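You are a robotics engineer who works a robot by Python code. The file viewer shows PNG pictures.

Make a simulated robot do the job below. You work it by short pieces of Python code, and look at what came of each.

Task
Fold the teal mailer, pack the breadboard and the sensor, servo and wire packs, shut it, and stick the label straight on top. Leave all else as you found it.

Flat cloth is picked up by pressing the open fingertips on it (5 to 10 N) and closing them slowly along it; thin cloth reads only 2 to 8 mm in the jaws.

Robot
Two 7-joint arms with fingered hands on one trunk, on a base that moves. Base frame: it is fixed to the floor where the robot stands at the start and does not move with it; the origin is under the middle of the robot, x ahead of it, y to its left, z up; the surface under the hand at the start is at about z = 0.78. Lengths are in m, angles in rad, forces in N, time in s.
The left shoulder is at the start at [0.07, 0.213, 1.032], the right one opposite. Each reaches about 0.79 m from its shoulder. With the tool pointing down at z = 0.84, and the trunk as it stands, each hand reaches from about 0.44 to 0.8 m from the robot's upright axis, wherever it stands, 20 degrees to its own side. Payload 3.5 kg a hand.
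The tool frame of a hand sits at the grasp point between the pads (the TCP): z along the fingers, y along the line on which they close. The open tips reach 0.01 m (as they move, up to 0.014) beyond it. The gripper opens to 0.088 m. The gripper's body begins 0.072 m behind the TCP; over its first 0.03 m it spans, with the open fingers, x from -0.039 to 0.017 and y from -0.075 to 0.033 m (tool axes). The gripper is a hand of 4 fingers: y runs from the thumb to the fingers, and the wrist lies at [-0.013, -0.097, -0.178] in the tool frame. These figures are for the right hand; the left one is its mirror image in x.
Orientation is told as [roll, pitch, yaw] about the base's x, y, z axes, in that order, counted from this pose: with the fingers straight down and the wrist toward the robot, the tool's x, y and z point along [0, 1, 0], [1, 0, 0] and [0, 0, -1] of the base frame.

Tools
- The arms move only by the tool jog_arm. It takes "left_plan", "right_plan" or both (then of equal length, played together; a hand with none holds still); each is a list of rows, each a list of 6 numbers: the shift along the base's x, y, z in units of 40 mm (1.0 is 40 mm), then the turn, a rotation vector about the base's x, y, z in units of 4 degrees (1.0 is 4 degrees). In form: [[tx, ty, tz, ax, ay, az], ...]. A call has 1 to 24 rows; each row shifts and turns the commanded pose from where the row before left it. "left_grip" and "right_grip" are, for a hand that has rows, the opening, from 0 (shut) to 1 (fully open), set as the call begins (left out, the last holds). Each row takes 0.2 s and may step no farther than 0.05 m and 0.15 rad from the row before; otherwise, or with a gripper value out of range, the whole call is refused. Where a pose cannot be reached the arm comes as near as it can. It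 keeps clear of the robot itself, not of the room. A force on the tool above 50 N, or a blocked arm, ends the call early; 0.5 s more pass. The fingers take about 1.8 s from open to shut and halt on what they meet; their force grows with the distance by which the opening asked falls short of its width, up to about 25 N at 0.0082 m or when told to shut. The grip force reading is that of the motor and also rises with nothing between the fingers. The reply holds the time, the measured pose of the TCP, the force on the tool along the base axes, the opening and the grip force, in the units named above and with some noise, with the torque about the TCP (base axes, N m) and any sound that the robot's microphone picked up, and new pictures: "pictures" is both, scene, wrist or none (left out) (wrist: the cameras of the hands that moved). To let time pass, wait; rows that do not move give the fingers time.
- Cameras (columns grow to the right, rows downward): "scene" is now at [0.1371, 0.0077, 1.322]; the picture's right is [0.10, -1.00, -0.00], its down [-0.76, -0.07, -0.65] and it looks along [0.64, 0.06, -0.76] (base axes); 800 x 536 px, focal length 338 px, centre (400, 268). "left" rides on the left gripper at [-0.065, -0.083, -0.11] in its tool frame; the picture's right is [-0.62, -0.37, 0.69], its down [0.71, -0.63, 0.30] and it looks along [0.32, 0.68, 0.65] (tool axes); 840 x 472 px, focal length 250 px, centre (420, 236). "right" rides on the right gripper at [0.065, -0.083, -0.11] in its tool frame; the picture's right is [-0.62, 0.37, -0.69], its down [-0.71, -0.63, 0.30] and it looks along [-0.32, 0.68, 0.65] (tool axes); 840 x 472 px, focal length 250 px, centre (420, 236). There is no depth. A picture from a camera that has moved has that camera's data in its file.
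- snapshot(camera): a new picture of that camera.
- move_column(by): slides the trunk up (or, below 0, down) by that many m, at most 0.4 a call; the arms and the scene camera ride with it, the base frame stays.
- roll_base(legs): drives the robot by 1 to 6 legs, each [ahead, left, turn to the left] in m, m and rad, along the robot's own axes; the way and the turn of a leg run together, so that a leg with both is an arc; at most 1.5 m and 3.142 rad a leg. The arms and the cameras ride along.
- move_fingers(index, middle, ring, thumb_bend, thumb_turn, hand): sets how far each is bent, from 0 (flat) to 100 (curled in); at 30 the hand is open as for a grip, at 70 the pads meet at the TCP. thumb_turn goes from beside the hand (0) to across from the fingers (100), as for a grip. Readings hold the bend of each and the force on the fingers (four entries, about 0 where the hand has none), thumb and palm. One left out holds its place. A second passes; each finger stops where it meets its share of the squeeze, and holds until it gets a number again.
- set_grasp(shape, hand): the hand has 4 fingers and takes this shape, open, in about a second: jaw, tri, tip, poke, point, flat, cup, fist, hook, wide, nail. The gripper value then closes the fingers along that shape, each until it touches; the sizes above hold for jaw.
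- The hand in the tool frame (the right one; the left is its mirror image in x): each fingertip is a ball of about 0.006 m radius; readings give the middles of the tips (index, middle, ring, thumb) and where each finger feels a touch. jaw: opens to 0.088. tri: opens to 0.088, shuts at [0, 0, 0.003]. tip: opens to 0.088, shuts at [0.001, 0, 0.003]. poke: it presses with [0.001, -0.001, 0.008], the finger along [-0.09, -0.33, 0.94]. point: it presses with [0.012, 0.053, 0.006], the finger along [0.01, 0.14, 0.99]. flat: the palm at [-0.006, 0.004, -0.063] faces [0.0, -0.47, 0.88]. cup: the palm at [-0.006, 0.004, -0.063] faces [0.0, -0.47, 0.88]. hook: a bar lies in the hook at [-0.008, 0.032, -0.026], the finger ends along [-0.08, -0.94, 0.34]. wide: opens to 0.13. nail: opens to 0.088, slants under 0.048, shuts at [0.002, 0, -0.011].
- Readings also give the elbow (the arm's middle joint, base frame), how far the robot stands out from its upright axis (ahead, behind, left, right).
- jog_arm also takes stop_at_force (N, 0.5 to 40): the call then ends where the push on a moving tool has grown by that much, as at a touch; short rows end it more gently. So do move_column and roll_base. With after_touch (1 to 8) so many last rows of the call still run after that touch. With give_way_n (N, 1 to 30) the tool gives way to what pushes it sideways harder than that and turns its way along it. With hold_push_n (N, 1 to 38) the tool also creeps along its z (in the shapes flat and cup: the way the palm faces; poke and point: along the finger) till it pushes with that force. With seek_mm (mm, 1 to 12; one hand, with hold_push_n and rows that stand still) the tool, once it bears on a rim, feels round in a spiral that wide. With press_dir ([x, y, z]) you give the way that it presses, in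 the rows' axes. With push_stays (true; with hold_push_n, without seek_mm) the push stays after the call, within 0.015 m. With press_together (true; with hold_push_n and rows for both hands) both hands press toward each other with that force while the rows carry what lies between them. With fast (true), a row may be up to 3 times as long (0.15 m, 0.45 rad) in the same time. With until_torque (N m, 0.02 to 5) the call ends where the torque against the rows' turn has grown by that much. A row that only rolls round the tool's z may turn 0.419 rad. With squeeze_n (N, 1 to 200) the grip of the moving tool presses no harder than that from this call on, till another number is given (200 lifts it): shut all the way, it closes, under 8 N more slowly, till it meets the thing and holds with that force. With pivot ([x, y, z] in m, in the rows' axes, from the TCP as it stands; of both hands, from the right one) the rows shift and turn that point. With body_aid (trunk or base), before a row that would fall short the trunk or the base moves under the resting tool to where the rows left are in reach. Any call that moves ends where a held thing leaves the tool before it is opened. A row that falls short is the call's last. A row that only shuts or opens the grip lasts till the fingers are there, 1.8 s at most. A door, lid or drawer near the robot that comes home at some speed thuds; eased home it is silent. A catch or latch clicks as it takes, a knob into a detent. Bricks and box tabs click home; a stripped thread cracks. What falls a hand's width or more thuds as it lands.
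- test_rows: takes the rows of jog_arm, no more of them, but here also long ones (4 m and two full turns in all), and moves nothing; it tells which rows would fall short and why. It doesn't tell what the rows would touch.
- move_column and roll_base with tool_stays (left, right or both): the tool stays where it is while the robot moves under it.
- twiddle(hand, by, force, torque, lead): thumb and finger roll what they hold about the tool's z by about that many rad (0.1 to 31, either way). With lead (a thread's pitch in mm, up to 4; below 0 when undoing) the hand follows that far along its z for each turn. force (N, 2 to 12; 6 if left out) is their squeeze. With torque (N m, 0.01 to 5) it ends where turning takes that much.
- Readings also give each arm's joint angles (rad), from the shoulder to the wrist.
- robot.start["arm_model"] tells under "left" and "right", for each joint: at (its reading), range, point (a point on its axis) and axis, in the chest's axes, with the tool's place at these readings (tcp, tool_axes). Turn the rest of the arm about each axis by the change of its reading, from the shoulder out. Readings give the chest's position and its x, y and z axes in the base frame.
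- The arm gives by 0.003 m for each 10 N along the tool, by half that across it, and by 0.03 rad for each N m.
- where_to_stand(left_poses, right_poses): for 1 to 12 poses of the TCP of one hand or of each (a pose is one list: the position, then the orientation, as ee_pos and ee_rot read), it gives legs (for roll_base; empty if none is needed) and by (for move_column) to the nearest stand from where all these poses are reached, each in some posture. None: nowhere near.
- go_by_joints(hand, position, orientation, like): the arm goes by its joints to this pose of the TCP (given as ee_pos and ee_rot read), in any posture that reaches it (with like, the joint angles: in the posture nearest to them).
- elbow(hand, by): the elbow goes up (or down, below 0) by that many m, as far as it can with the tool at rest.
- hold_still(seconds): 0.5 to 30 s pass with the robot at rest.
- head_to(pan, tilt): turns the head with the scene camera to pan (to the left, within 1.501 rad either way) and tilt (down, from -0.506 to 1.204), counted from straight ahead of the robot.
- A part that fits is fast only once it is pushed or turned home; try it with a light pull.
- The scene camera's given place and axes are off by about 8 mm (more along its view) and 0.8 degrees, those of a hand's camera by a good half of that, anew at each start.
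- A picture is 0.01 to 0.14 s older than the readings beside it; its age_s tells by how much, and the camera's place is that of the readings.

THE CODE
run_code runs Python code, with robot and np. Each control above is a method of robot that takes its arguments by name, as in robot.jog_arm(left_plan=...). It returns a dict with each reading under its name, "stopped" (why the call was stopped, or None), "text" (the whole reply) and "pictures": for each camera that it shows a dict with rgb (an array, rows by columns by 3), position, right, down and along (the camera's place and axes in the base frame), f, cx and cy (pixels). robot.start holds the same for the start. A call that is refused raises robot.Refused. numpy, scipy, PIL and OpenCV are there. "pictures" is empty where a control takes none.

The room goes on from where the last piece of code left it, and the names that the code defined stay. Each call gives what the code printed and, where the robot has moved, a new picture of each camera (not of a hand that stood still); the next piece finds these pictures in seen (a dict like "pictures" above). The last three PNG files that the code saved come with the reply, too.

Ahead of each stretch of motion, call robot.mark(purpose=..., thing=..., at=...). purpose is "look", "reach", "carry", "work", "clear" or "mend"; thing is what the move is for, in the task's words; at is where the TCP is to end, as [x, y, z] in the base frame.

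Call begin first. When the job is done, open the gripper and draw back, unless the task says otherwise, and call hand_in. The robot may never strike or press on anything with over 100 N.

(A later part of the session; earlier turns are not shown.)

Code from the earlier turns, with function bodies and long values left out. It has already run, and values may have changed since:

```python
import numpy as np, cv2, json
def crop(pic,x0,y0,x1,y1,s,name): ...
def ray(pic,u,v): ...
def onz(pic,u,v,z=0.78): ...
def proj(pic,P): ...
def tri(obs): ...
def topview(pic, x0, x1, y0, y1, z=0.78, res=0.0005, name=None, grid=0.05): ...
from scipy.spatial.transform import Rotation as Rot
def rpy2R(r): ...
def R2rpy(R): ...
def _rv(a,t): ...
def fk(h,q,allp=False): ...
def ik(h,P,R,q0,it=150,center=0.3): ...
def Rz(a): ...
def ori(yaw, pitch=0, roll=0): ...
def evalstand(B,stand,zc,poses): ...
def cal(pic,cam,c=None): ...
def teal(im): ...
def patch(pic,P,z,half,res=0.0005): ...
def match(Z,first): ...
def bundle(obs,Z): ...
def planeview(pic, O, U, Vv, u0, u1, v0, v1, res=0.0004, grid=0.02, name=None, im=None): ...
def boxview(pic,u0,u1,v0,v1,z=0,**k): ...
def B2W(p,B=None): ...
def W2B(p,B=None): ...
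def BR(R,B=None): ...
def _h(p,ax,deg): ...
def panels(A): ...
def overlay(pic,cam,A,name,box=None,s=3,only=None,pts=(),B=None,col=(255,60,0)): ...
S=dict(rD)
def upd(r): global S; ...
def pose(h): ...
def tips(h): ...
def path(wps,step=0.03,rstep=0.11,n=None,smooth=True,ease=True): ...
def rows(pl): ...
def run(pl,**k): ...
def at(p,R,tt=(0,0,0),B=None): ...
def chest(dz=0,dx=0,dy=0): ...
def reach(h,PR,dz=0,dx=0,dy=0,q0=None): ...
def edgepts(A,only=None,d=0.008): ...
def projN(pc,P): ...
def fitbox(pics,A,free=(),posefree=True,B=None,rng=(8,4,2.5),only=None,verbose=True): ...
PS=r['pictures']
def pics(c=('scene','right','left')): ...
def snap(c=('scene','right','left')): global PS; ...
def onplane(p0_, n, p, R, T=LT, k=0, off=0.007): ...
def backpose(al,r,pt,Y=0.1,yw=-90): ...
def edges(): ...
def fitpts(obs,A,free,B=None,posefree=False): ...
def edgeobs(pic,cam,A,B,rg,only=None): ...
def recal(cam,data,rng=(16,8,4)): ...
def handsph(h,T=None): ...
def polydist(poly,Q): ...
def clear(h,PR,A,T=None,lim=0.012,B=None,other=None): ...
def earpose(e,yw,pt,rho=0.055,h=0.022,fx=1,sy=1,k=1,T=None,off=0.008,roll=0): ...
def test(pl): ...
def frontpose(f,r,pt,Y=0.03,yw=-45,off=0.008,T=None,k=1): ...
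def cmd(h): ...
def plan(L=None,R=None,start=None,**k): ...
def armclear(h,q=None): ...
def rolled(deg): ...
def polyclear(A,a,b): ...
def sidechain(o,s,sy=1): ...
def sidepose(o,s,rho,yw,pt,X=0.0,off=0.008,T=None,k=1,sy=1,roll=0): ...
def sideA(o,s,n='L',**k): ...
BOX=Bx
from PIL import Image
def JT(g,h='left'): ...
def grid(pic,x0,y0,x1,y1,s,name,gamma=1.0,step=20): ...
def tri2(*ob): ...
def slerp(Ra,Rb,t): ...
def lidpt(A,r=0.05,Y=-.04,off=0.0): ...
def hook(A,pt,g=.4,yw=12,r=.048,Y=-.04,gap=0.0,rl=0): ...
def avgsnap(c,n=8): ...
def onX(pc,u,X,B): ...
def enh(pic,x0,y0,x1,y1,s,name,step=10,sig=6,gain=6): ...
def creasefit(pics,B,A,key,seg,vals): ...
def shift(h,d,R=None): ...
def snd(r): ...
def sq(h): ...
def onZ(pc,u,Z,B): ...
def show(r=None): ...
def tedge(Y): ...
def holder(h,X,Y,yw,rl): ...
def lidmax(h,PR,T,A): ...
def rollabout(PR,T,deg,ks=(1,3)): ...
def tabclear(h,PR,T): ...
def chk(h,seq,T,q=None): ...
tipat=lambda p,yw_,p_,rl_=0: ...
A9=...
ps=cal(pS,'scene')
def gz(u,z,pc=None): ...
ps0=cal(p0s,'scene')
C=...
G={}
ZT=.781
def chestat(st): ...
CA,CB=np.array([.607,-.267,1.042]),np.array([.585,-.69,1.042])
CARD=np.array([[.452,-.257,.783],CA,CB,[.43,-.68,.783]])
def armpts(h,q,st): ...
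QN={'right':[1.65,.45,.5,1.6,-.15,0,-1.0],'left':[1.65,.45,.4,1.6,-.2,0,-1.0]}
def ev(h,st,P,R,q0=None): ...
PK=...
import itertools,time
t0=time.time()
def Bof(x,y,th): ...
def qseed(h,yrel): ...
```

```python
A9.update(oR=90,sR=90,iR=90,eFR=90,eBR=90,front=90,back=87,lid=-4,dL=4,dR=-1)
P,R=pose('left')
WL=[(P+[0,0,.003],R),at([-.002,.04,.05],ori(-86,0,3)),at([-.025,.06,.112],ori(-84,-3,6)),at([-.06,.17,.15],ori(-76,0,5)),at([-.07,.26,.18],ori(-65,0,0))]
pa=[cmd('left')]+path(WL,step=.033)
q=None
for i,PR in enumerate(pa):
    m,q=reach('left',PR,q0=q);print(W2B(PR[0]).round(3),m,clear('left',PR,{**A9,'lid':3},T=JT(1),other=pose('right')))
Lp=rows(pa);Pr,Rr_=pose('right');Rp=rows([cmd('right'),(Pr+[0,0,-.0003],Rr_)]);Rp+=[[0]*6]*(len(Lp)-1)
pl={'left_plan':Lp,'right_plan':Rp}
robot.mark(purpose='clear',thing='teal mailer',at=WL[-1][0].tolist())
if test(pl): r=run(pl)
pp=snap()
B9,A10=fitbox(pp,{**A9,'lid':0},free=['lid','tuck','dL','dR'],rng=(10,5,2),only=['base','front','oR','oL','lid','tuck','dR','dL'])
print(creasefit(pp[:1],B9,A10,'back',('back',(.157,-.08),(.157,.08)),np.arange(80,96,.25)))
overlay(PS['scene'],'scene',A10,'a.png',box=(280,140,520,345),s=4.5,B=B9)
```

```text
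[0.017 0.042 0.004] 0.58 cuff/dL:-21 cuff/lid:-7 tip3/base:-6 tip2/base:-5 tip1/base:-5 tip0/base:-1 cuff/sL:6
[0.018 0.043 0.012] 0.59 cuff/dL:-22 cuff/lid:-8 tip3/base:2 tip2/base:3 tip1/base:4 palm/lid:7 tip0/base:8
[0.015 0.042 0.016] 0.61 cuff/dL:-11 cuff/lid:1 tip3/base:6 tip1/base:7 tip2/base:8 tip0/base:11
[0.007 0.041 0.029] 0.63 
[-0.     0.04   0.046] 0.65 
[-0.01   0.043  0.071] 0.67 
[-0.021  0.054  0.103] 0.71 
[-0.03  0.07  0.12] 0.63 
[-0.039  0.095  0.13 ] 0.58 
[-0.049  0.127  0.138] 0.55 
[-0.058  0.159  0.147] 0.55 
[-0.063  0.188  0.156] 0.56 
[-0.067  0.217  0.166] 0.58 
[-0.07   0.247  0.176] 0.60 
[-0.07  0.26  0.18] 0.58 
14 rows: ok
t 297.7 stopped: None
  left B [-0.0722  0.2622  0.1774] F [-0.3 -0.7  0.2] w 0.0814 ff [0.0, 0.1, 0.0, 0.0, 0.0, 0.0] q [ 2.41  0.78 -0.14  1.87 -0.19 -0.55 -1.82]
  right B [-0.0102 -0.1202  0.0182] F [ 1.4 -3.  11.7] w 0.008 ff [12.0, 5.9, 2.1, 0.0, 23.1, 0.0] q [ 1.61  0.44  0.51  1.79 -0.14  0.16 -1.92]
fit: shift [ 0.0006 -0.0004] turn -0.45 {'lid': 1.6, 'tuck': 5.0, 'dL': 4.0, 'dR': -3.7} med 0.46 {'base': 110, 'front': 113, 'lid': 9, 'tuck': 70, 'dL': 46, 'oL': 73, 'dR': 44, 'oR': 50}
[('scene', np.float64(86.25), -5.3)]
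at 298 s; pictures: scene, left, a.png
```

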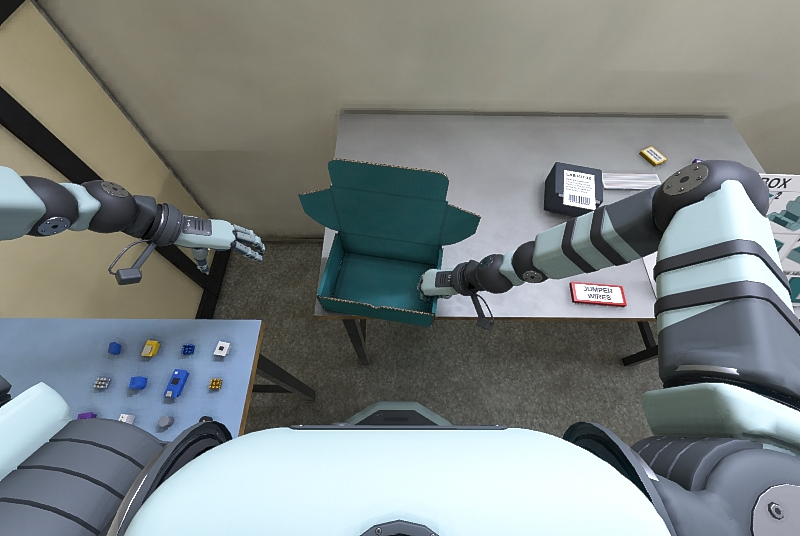

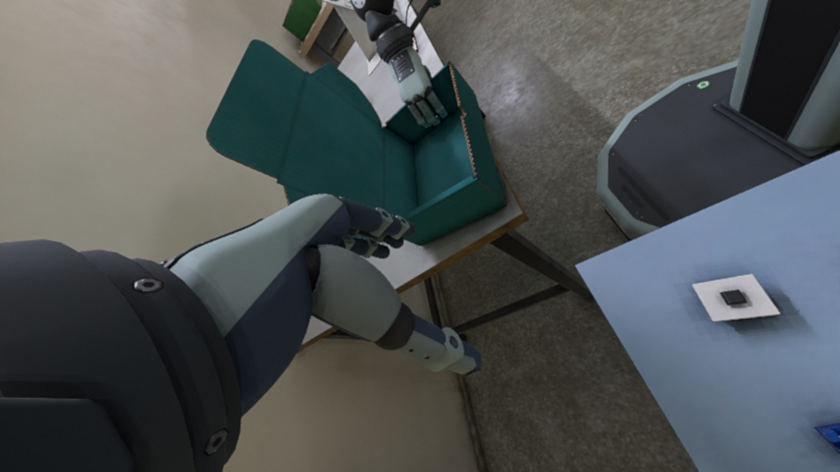

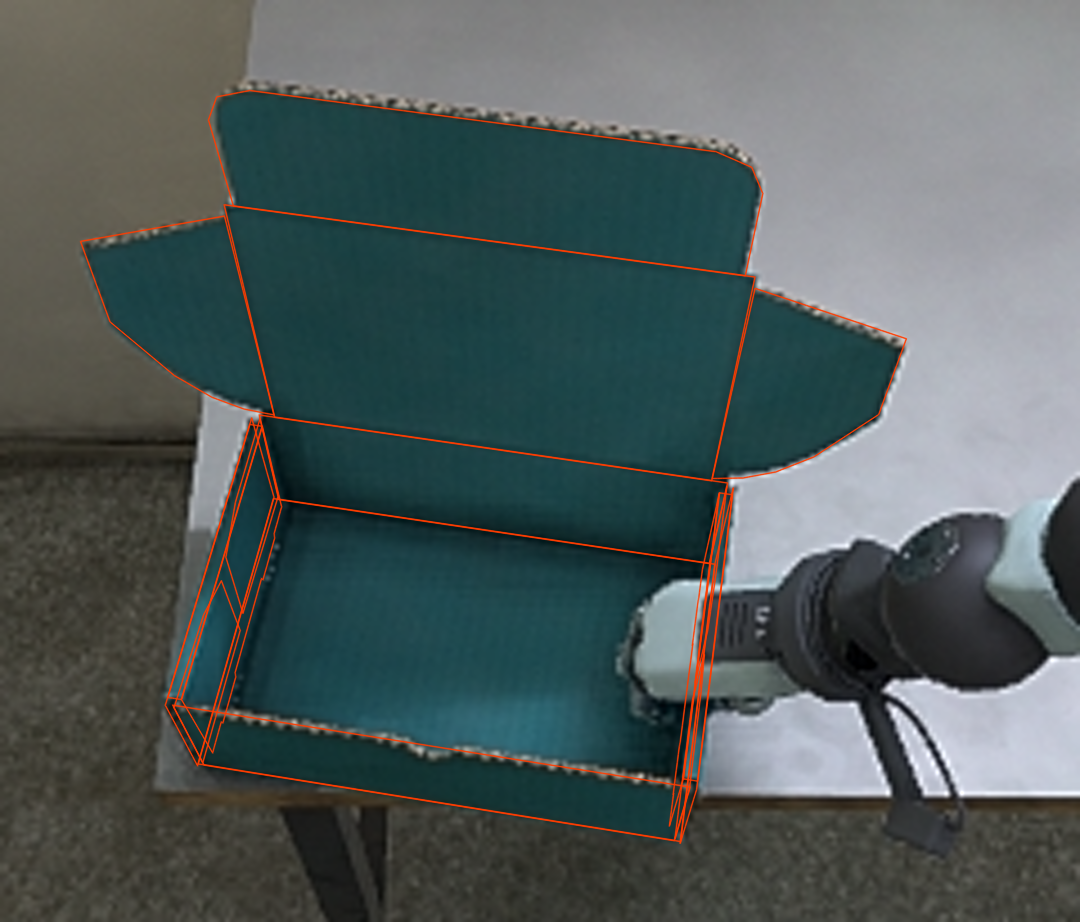

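```python
BOX.update(B9);A9.update(A10)
STAND=(.195,-.13,np.radians(38));Bt=Bof(.60,.19,36)
rx,ry,rh=S['robot x, y, heading']
rel=(Bt['o']-[STAND[0],STAND[1],0])@Rz(STAND[2]);Bm={'o':np.array([rx,ry,0])+Rz(rh)@rel,'th':rh+Bt['th']-STAND[2]};print(Bm)
P,R=pose('right');pb=W2B(P);Rb=Rz(-BOX['th'])@R
robot.mark(purpose='carry',thing='teal mailer (slide it nearer to the packs)',at=at(pb,Rb,B=Bt)[0].tolist())
F=np.array(S['right_contact_force']);up=-F*[.00015,.00015,.00032]*-1
r=run({'right_plan':[(np.r_[up/.04,0,0,0]).tolist(),[0]*6,[0]*6]})
```

```text
{'o': array([0.5838, 0.3562, 0.7828]), 'th': np.float64(-0.08690658503988669)}
t 299.4 stopped: None left_mean force: [0.14, 0.06, 0.02] right_mean force: [0.67, -0.73, 4.61]
  left B [-0.0745  0.2624  0.1771] F [ 0.  -0.2  0.4] w 0.0814 ff [0.0, 0.0, 0.0, 0.1, 0.1, 0.0] q [ 2.41  0.78 -0.14  1.88 -0.19 -0.55 -1.82]
  right B [-0.0096 -0.1188  0.0183] F [ 1.4 -0.6  4.9] w 0.0081 ff [12.2, 6.3, 2.4, 0.1, 20.9, 0.0] q [ 1.62  0.45  0.51  1.8  -0.14  0.16 -1.92]
at 300 s; pictures: scene
```

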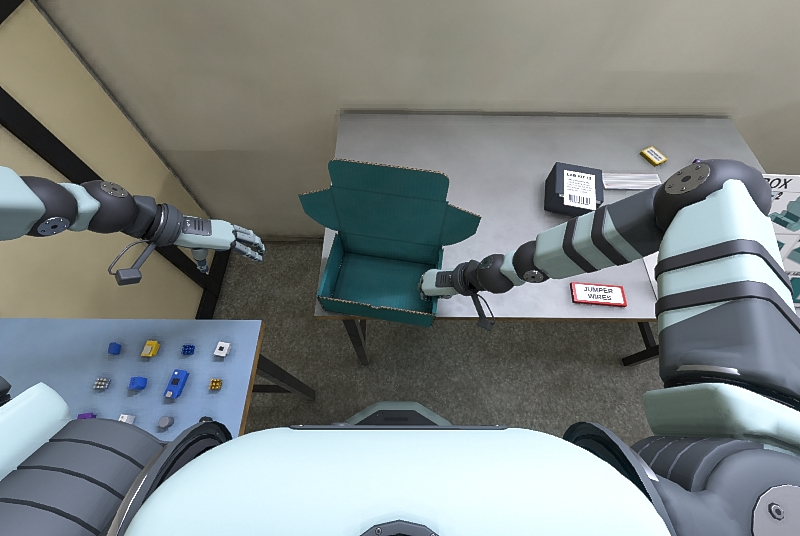

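```python
P,R=pose('right');pb=W2B(P);Rb=Rz(-BOX['th'])@R
pl=plan(R=[at(pb,Rb,B=Bm)],step=.018,start={'right':(P,R)});pl['right_plan']=[[0,0,.0035/.04,0,0,0]]+pl['right_plan']
if test(pl): r=run(pl)
BOX.update(Bm);pp=snap()
B9,A10=fitbox(pp,A9,free=['lid'],rng=(10,5,2),only=['base','front','oR','oL','lid','tuck','dR','dL']);BOX.update(B9);print(BOX)
rx,ry,rh=S['robot x, y, heading'];dth=STAND[2]-rh
D=np.array([STAND[0]-rx,STAND[1]-ry,0])@Rz(rh+dth/2)/np.sinc(dth/2/np.pi);print('leg',D,dth)
for t in np.linspace(0,1,6):
    a=dth*t;p=np.array([rx,ry,0])+Rz(rh+a/2)@D*t*np.sinc(a/2/np.pi)
    f=lambda X:(p+Rz(a)@(X-[rx,ry,0])).round(3)
    print(p[:2].round(3),round(np.degrees(rh+a)),'box',f(BOX['o'])[:2],'L',f(pose('left')[0]),'Rel',f(np.array(S['right_elbow'])),'Rcam',f(pose('right')[0]+pose('right')[1]@[.065,-.083,-.11]))
```

```text
7 rows: ok
t 303.5 stopped: None
  left B [-0.0744  0.2622  0.1769] F [-0.8  0.4 -0.5] w 0.0814 ff [0.0, 0.1, 0.0, 0.0, 0.1, 0.0] q [ 2.41  0.78 -0.14  1.88 -0.19 -0.55 -1.83]
  right B [ 0.0714 -0.1348  0.0208] F [ 0.3 -0.4 -0.9] w 0.0065 ff [11.0, 6.1, 0.9, 0.0, 17.4, 0.0] q [ 1.61  0.39  0.48  1.44 -0.16 -0.24 -1.93]
fit: shift [ 0.0162 -0.0028] turn -8.08 {'lid': 2.4} med 0.54 {'base': 74, 'front': 116, 'lid': 9, 'tuck': 73, 'dL': 41, 'oL': 63, 'dR': 49, 'oR': 46}
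{'o': array([0.5997, 0.352 , 0.7828]), 'th': np.float64(-0.22800470377786716)}
leg [-0.0333 -0.5361  0.    ] 0.7152251157578453
[0.068 0.38 ] -3 box [0.6   0.352] L [0.504 0.657 0.96 ] Rel [0.401 0.042 1.226] Rcam [0.472 0.164 0.902]
[0.064 0.273] 5 box [0.594 0.321] L [0.456 0.609 0.96 ] Rel [ 0.441 -0.015  1.226] Rcam [0.495 0.116 0.902]
[0.074 0.166] 13 box [0.592 0.289] L [0.414 0.555 0.96 ] Rel [ 0.489 -0.065  1.226] Rcam [0.523 0.073 0.902]
[0.1   0.062] 22 box [0.595 0.258] L [0.381 0.495 0.96 ] Rel [ 0.544 -0.107  1.226] Rcam [0.558 0.033 0.902]
[ 0.141 -0.037] 30 box [0.603 0.227] L [0.357 0.432 0.96 ] Rel [ 0.604 -0.142  1.226] Rcam [ 0.598 -0.     0.902]
[ 0.195 -0.13 ] 38 box [0.615 0.197] L [0.342 0.365 0.96 ] Rel [ 0.668 -0.167  1.226] Rcam [ 0.642 -0.028  0.902]
at 304 s; pictures: scene, right
```

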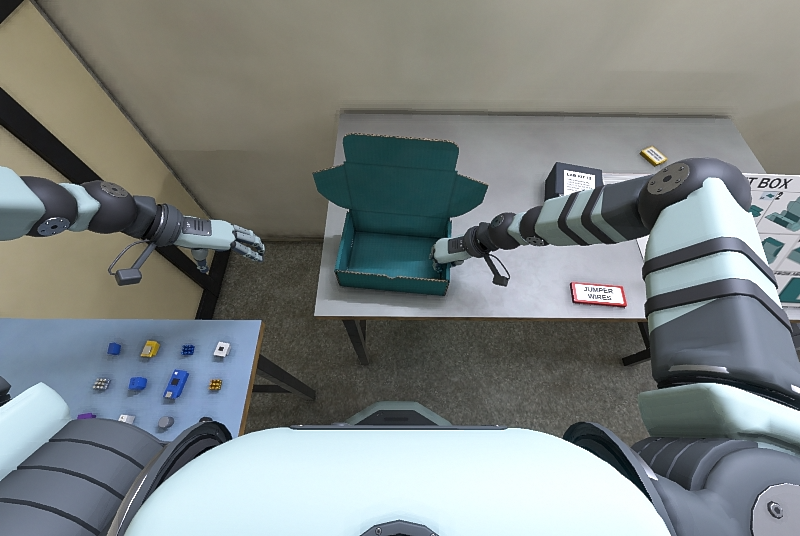

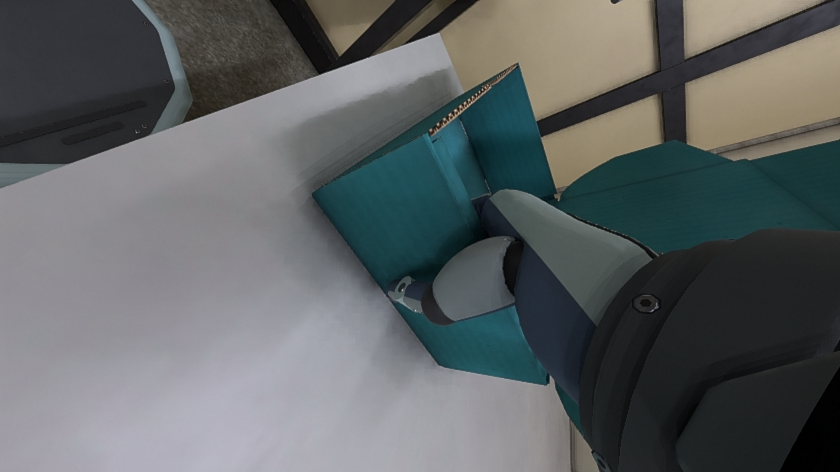

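```python
for th0 in [-5,-8,-11]:
    Bq={'o':Bm['o']+[.005,0,0],'th':np.radians(th0)}
    Bq,Aq=fitbox(pp[:2],A9,free=['lid'],B=Bq,rng=(5,3,2),only=['base','front','oR','oL','lid','tuck','dR','dL']);print(Bq['o'].round(4),np.degrees(Bq['th']))
overlay(PS['scene'],'scene',A9,'a.png',box=(300,120,520,320),s=5,B=Bm)
overlay(PS['right'],'right',A9,'b.png',box=(280,30,640,420),s=2.5,B=Bm,only=['base','front','oR','oL'])
```

```text
fit: shift [ 0.0043 -0.0019] turn -4.2 {'lid': 1.5} med 0.86 {'base': 24, 'front': 34, 'lid': 6, 'tuck': 13, 'dL': 4, 'oL': 34, 'dR': 5, 'oR': 11}
[0.5929 0.3539 0.7828] -9.197454249020058
fit: shift [ 0.0079 -0.0027] turn -4.81 {'lid': 1.6} med 0.7 {'base': 53, 'front': 72, 'lid': 7, 'tuck': 37, 'dL': 40, 'oL': 47, 'dR': 25, 'oR': 37}
[0.5963 0.3524 0.7828] -12.80726260093961
fit: shift [ 0.0113 -0.0022] turn -2.12 {'lid': 2.5} med 0.56 {'base': 36, 'front': 79, 'lid': 4, 'tuck': 43, 'dL': 43, 'oL': 50, 'dR': 25, 'oR': 29}
[0.5995 0.3519 0.7828] -13.115433142336851
at 304 s; pictures: a.png, b.png
```

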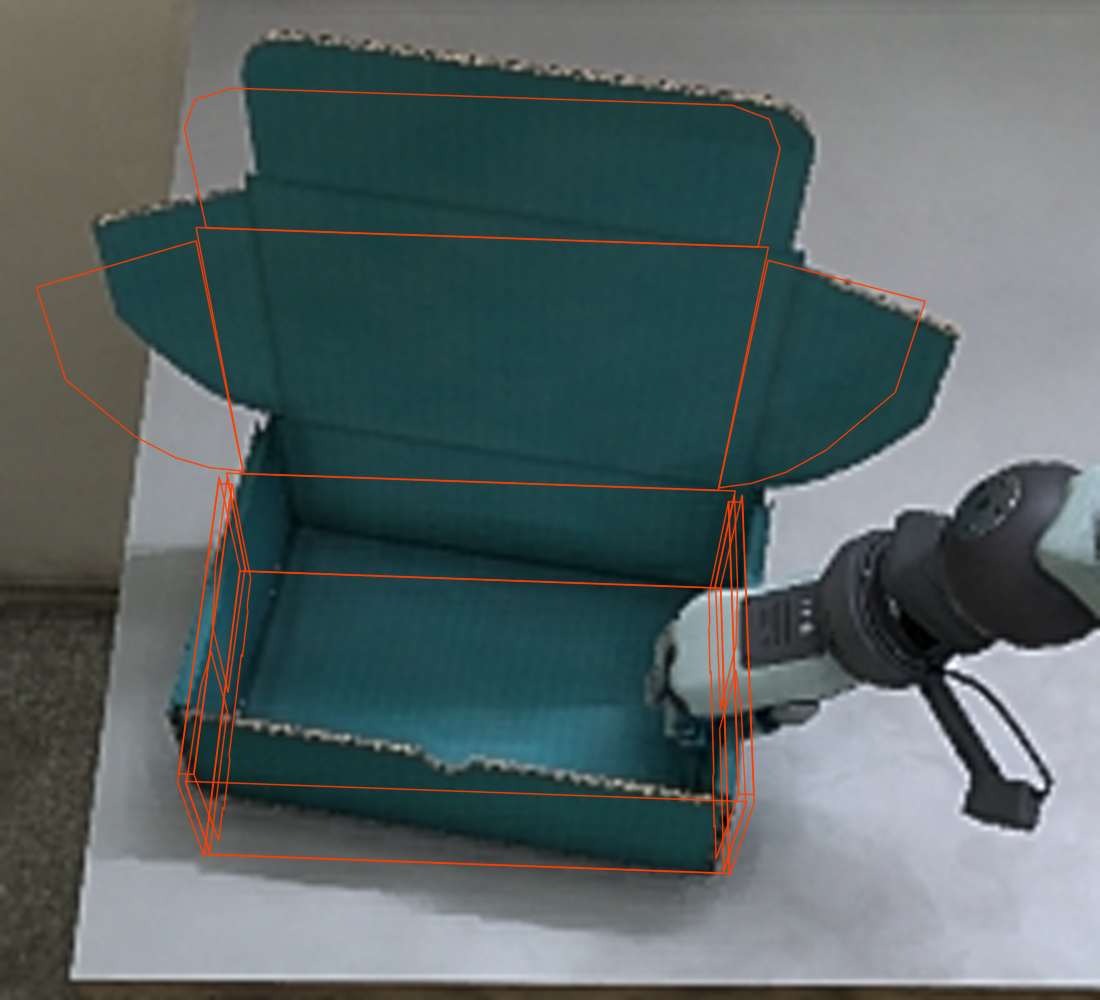

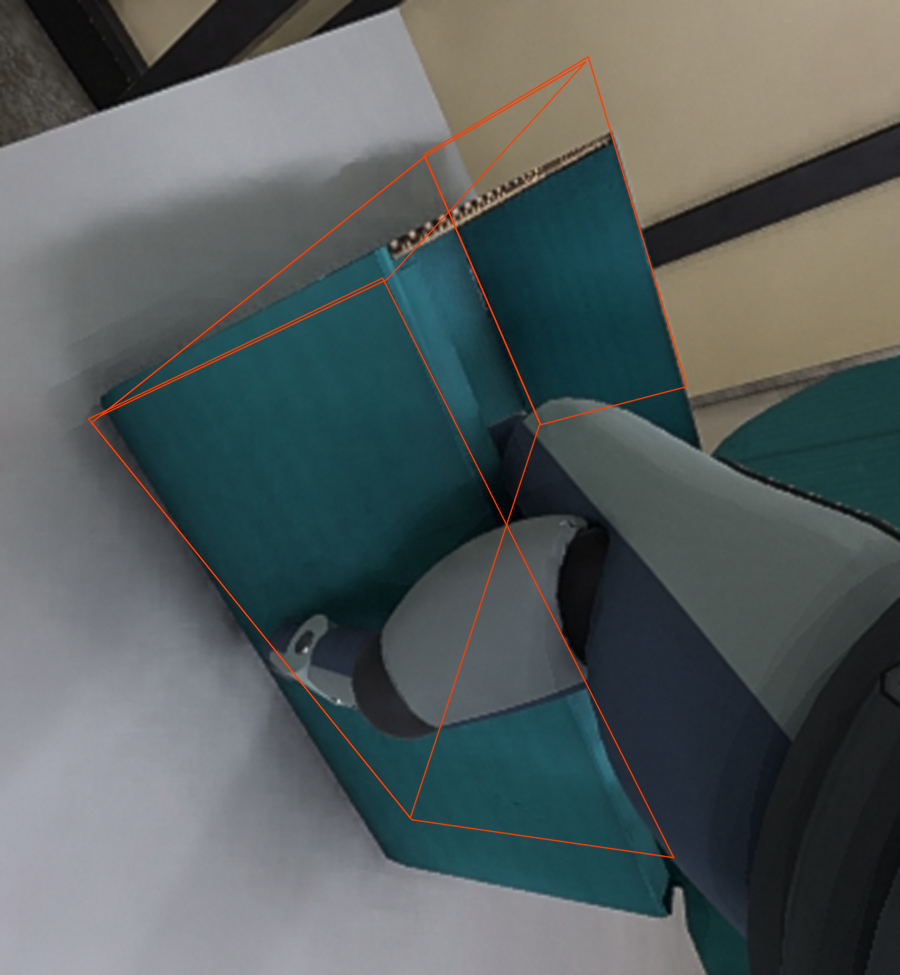

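```python
Pn,Rn=pose('right');print(np.degrees(Rot.from_matrix(Rn@R.T).as_rotvec()).round(2),Pn,at(pb,Rb,B=Bm)[0],np.degrees(Bm['th']))
pr,ps=cal(PS['right'],'right'),cal(PS['scene'],'scene');pl_=cal(PS['left'],'left')
grid(PS['scene'],320,190,470,305,7,'a.png',0.6,10)
grid(PS['left'],300,0,640,300,3,'c.png',0.6,20)
for n,ob in [('front left top',[(pr,(524.5,84)),(ps,(335,263))]),('front left top b',[(pr,(518.5,64)),(ps,(335,263))])]:
    P_,e=tri2(*ob);print(n,P_.round(4),round(e,4))
print(PS['right']['position'],seen['right']['position'],PS['scene']['position'],seen['scene']['position'])
Image.fromarray(PS['right']['rgb']).save('b.png')
```

```text
[-0.25  0.27  7.05] [0.562  0.2385 0.8036] [0.5639 0.2387 0.8011] -4.979380534680287
front left top [0.5475 0.4881 0.8611] 0.0003
front left top b [0.5345 0.4873 0.8656] 0.0095
[0.4717 0.1645 0.9005] [0.4715 0.1644 0.9003] [0.1942 0.3705 1.5152] [0.1944 0.3705 1.5152]
at 304 s; pictures: a.png, c.png, b.png
```

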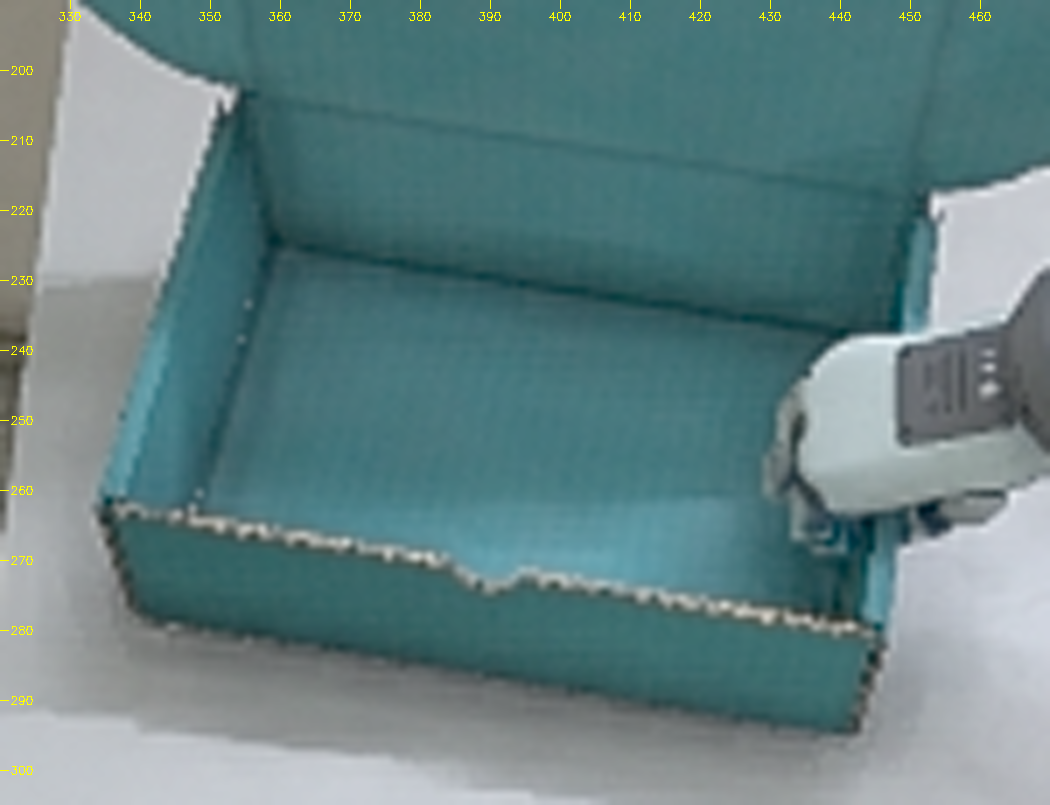

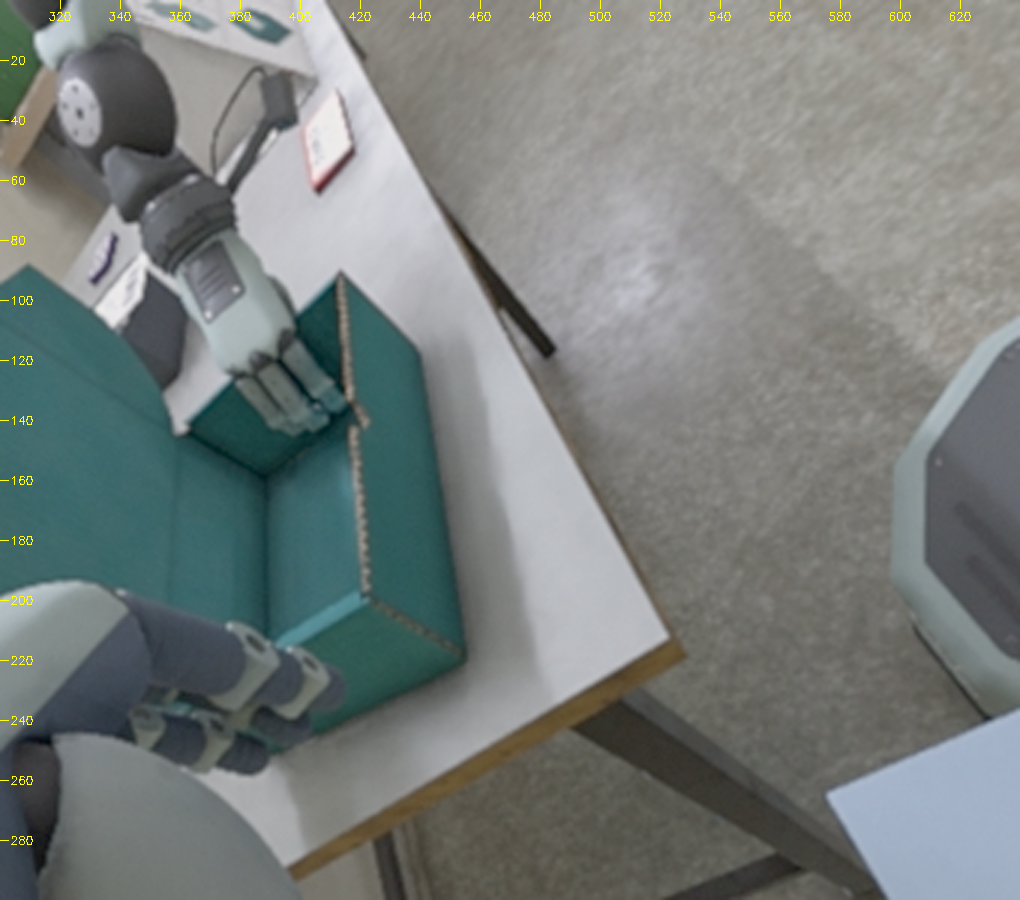

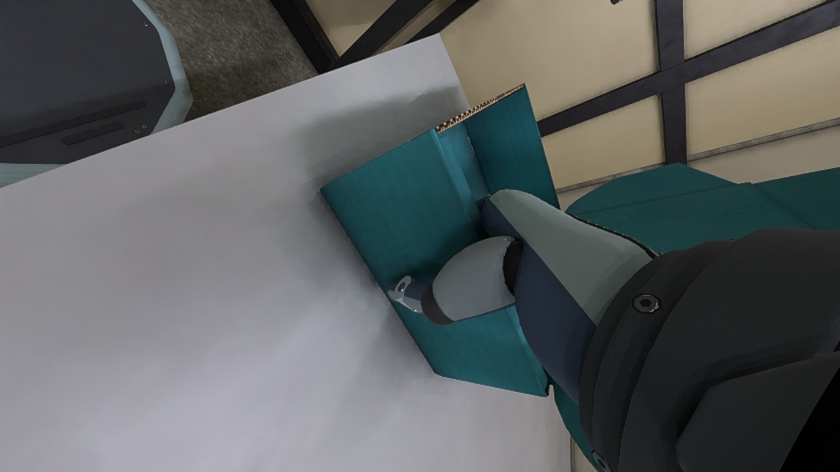

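```python
pp=snap()
Bq,Aq=fitbox(pp[:2],A9,free=['lid'],B=Bm,rng=(12,6,3,2),only=['base','front','oR','oL','lid','tuck','dR','dL']);print(Bq['o'].round(4),np.degrees(Bq['th']))
overlay(PS['scene'],'scene',Aq,'a.png',box=(300,120,520,320),s=5,B=Bq)
overlay(PS['right'],'right',Aq,'b.png',box=(280,30,640,420),s=2.5,B=Bq,only=['base','front','oR','oL'])
```

```text
fit: shift [ 0.0003 -0.0024] turn -0.97 {'lid': 2.3} med 0.49 {'base': 83, 'front': 78, 'lid': 5, 'tuck': 36, 'dL': 42, 'oL': 51, 'dR': 22, 'oR': 47}
[0.5839 0.3538 0.7828] -5.953338859409278
at 307 s; pictures: a.png, b.png
```

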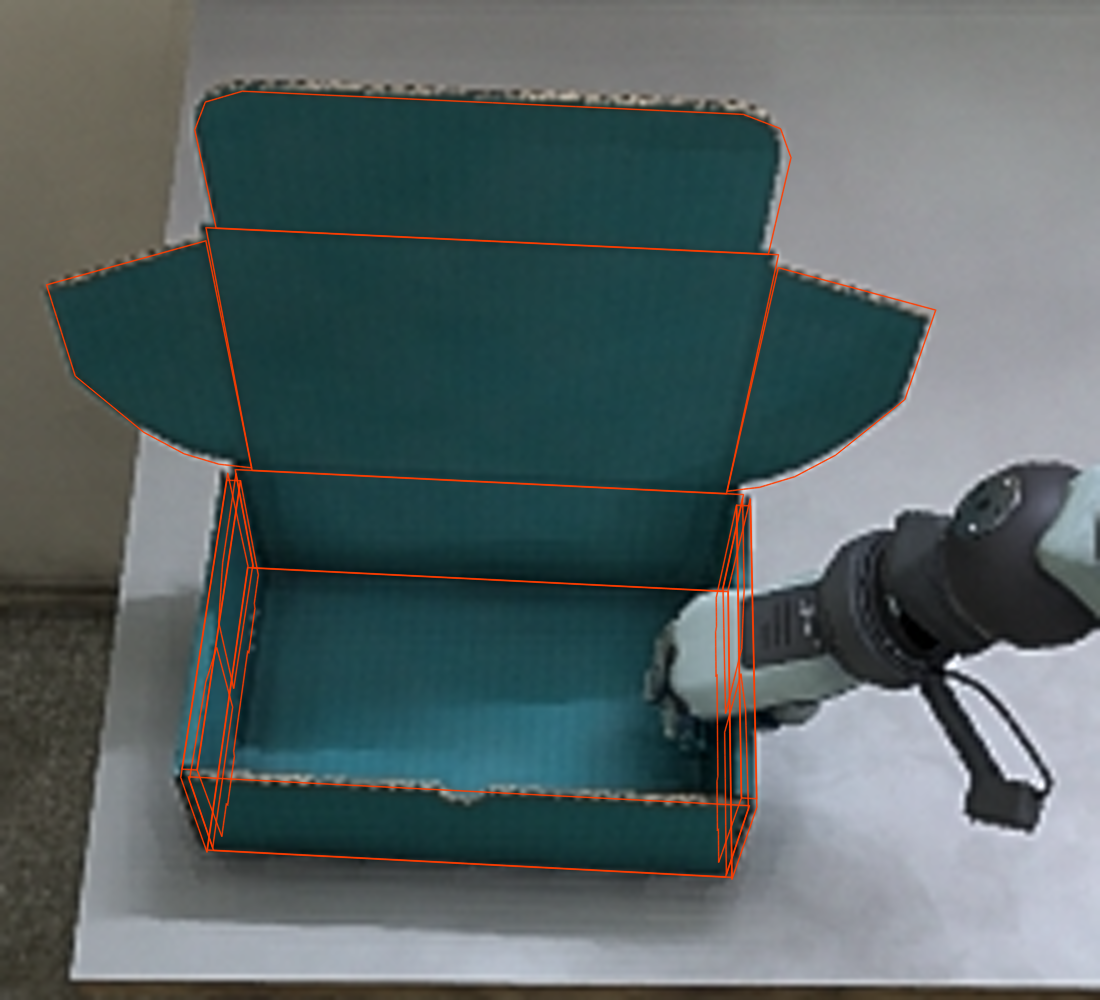

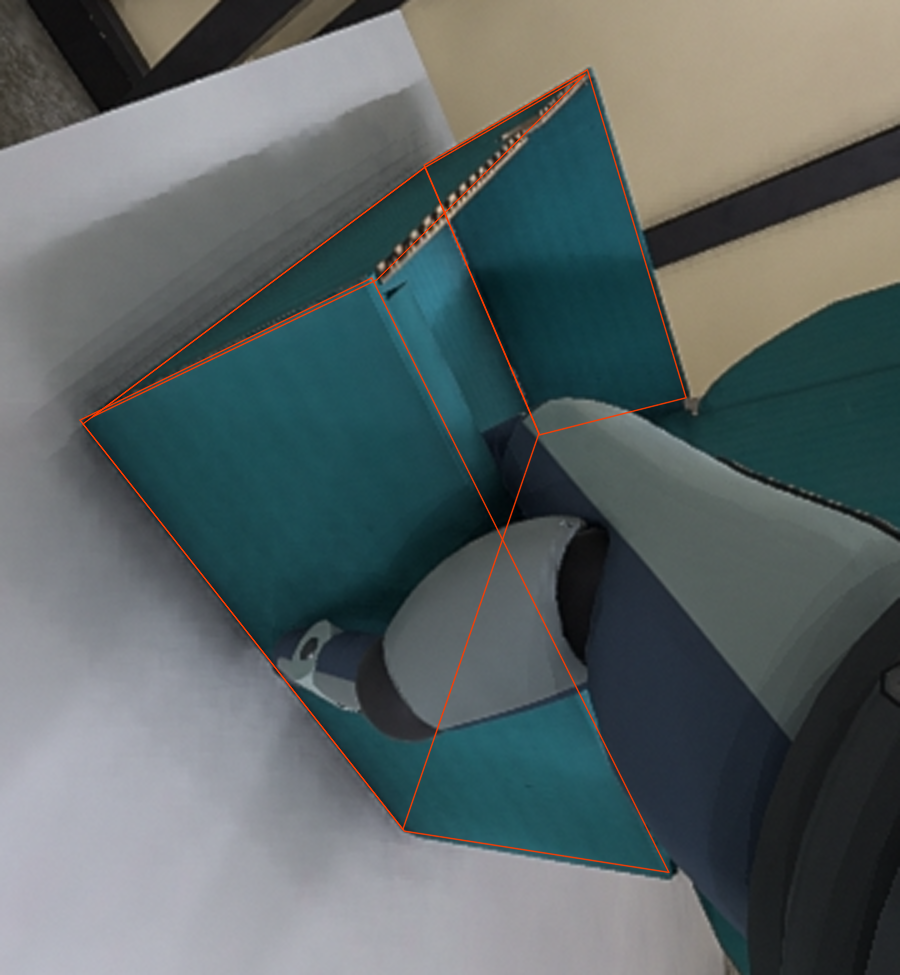

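```python
BOX.update(Bq)
P,R=pose('right');pb=W2B(P);Rb=Rz(-BOX['th'])@R
robot.mark(purpose='carry',thing='teal mailer (nearer to the packs)',at=at(pb,Rb,B=Bt)[0].tolist())
r=upd(robot.roll_base(legs=[[float(D[0]),float(D[1]),float(dth)]]));print(r['stopped'],r['robot x, y, heading'],r.get('heard'))
r=upd(robot.hold_still(seconds=1.0))
Pn,Rn=pose('right');dq=Rot.from_matrix(Rn@R.T).as_rotvec()[2];BOX['th']+=dq;BOX['o']=np.r_[(Pn-Rz(BOX['th'])@pb)[:2],.7828];print(BOX);show()
pp=snap()
Bq,Aq=fitbox(pp[:2],A9,free=['lid'],rng=(12,6,3,2),only=['base','front','oR','oL','lid','tuck','dR','dL']);print(Bq['o'].round(4),np.degrees(Bq['th']))
overlay(PS['scene'],'scene',Aq,'a.png',box=(300,120,520,320),s=5,B=Bq)
```

```text
None [0.1979, -0.1396, 0.678] None
{'o': array([0.6018, 0.1834, 0.7828]), 'th': np.float64(0.6251045734088947)}
t 311.3 stopped: None left_mean force: [0.26, 0.25, -0.06] right_mean force: [0.24, 0.01, 0.14]
  left B [-0.1117  0.2961  0.1754] F [-0.3 -0.2 -0.6] w 0.0814 ff [0.0, 0.0, 0.1, 0.0, 0.0, 0.0] q [ 2.41  0.78 -0.14  1.88 -0.19 -0.55 -1.83]
  right B [-0.0098 -0.1169  0.0196] F [-0.4  0.4  0.7] w 0.0073 ff [8.2, 4.8, 0.9, 0.0, 13.9, 0.0] q [ 1.61  0.39  0.49  1.44 -0.16 -0.24 -1.92]
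fit: shift [ 0.0078 -0.0008] turn -3.03 {'lid': 2.9} med 0.47 {'base': 80, 'front': 74, 'lid': 6, 'tuck': 33, 'dL': 45, 'oL': 41, 'dR': 19, 'oR': 50}
[0.6086 0.1873 0.7828] 32.781310655569946
at 312 s; pictures: scene, right, left, a.png
```

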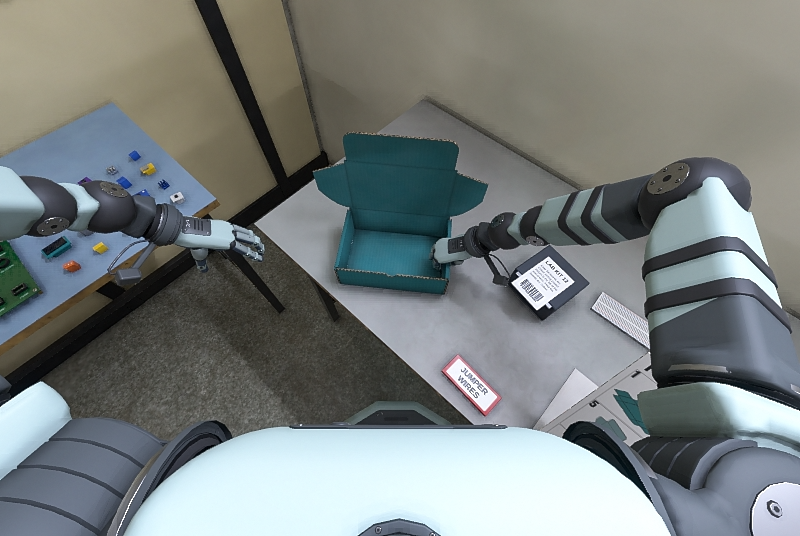

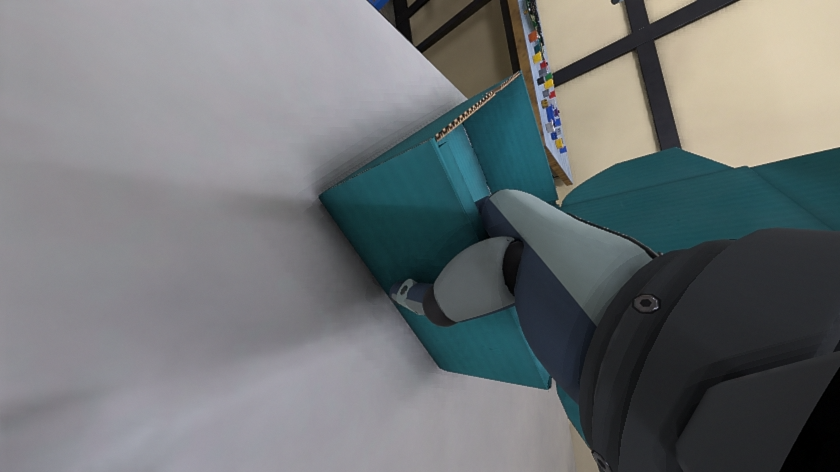

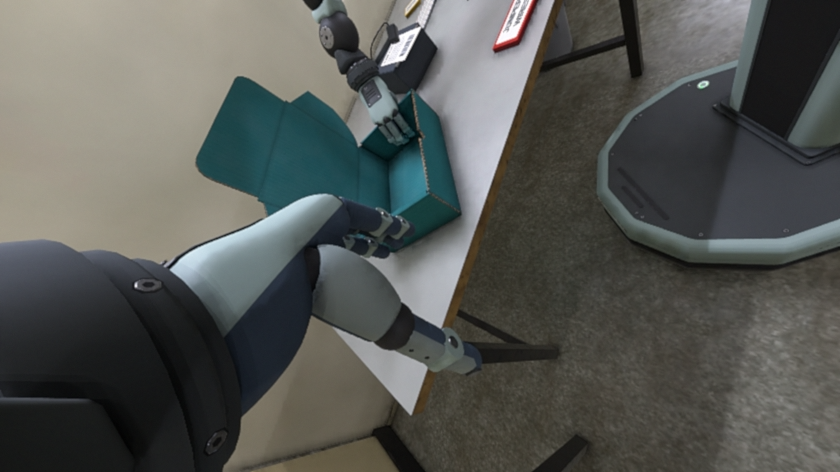

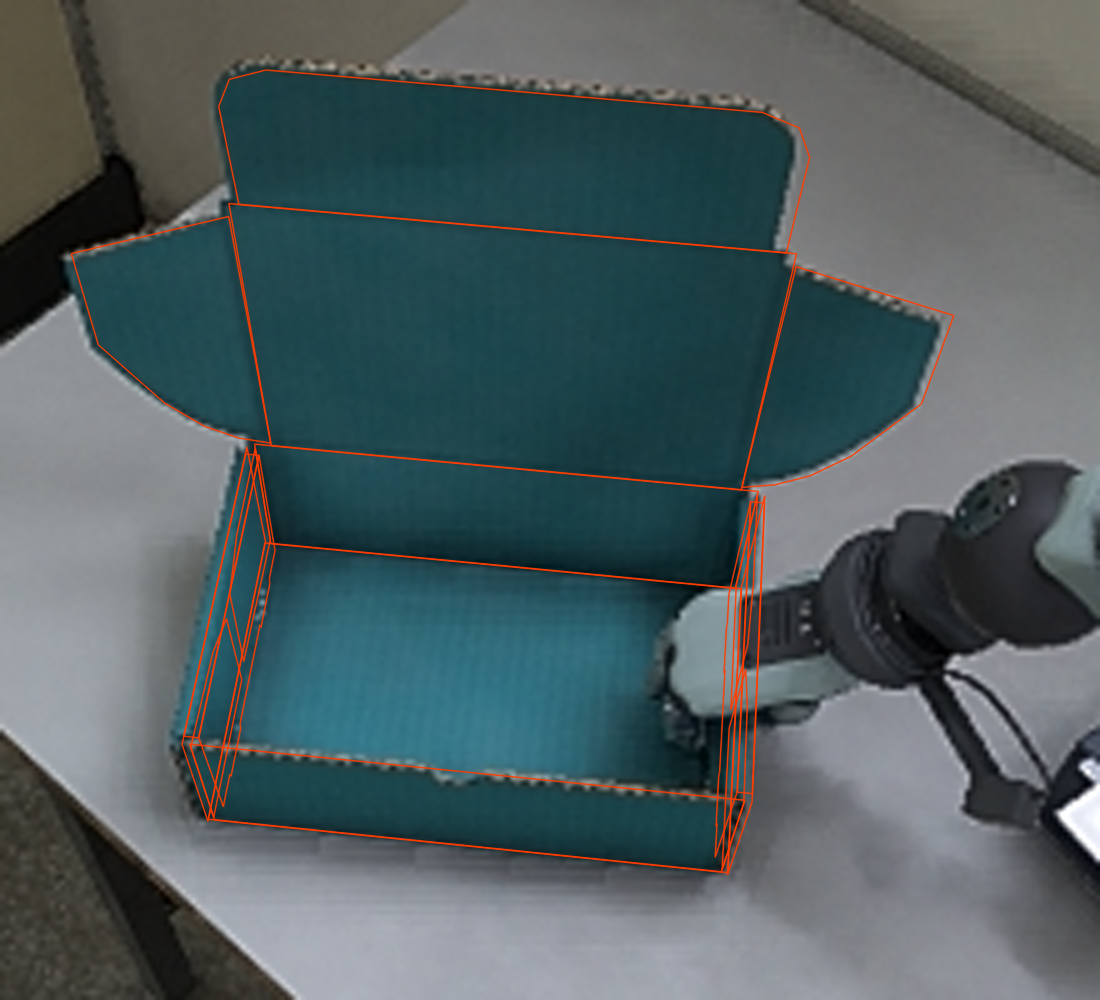

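```python
BOX.update(Bq);A9.update(Aq)
pS3=avgsnap('scene',4);ps3=cal(pS3,'scene');print(ps3['position'])
pts=[G[k] for k in G]+[np.array(p) for p in [[.842,-.241,.79],[.787,-.235,.79],[.452,-.257,.783]]]
overlay(pS3,'scene',None,'a.png',box=(500,235,670,365),s=7,pts=pts)
grid(pS3,430,345,515,425,12,'b.png',0.8,5)
pL3=avgsnap('left',3)
overlay(pL3,'left',None,'c.png',box=(340,0,560,110),s=5,pts=pts)
```

```text
[ 0.2951 -0.0634  1.5109]
at 316 s; pictures: a.png, b.png, c.png
```

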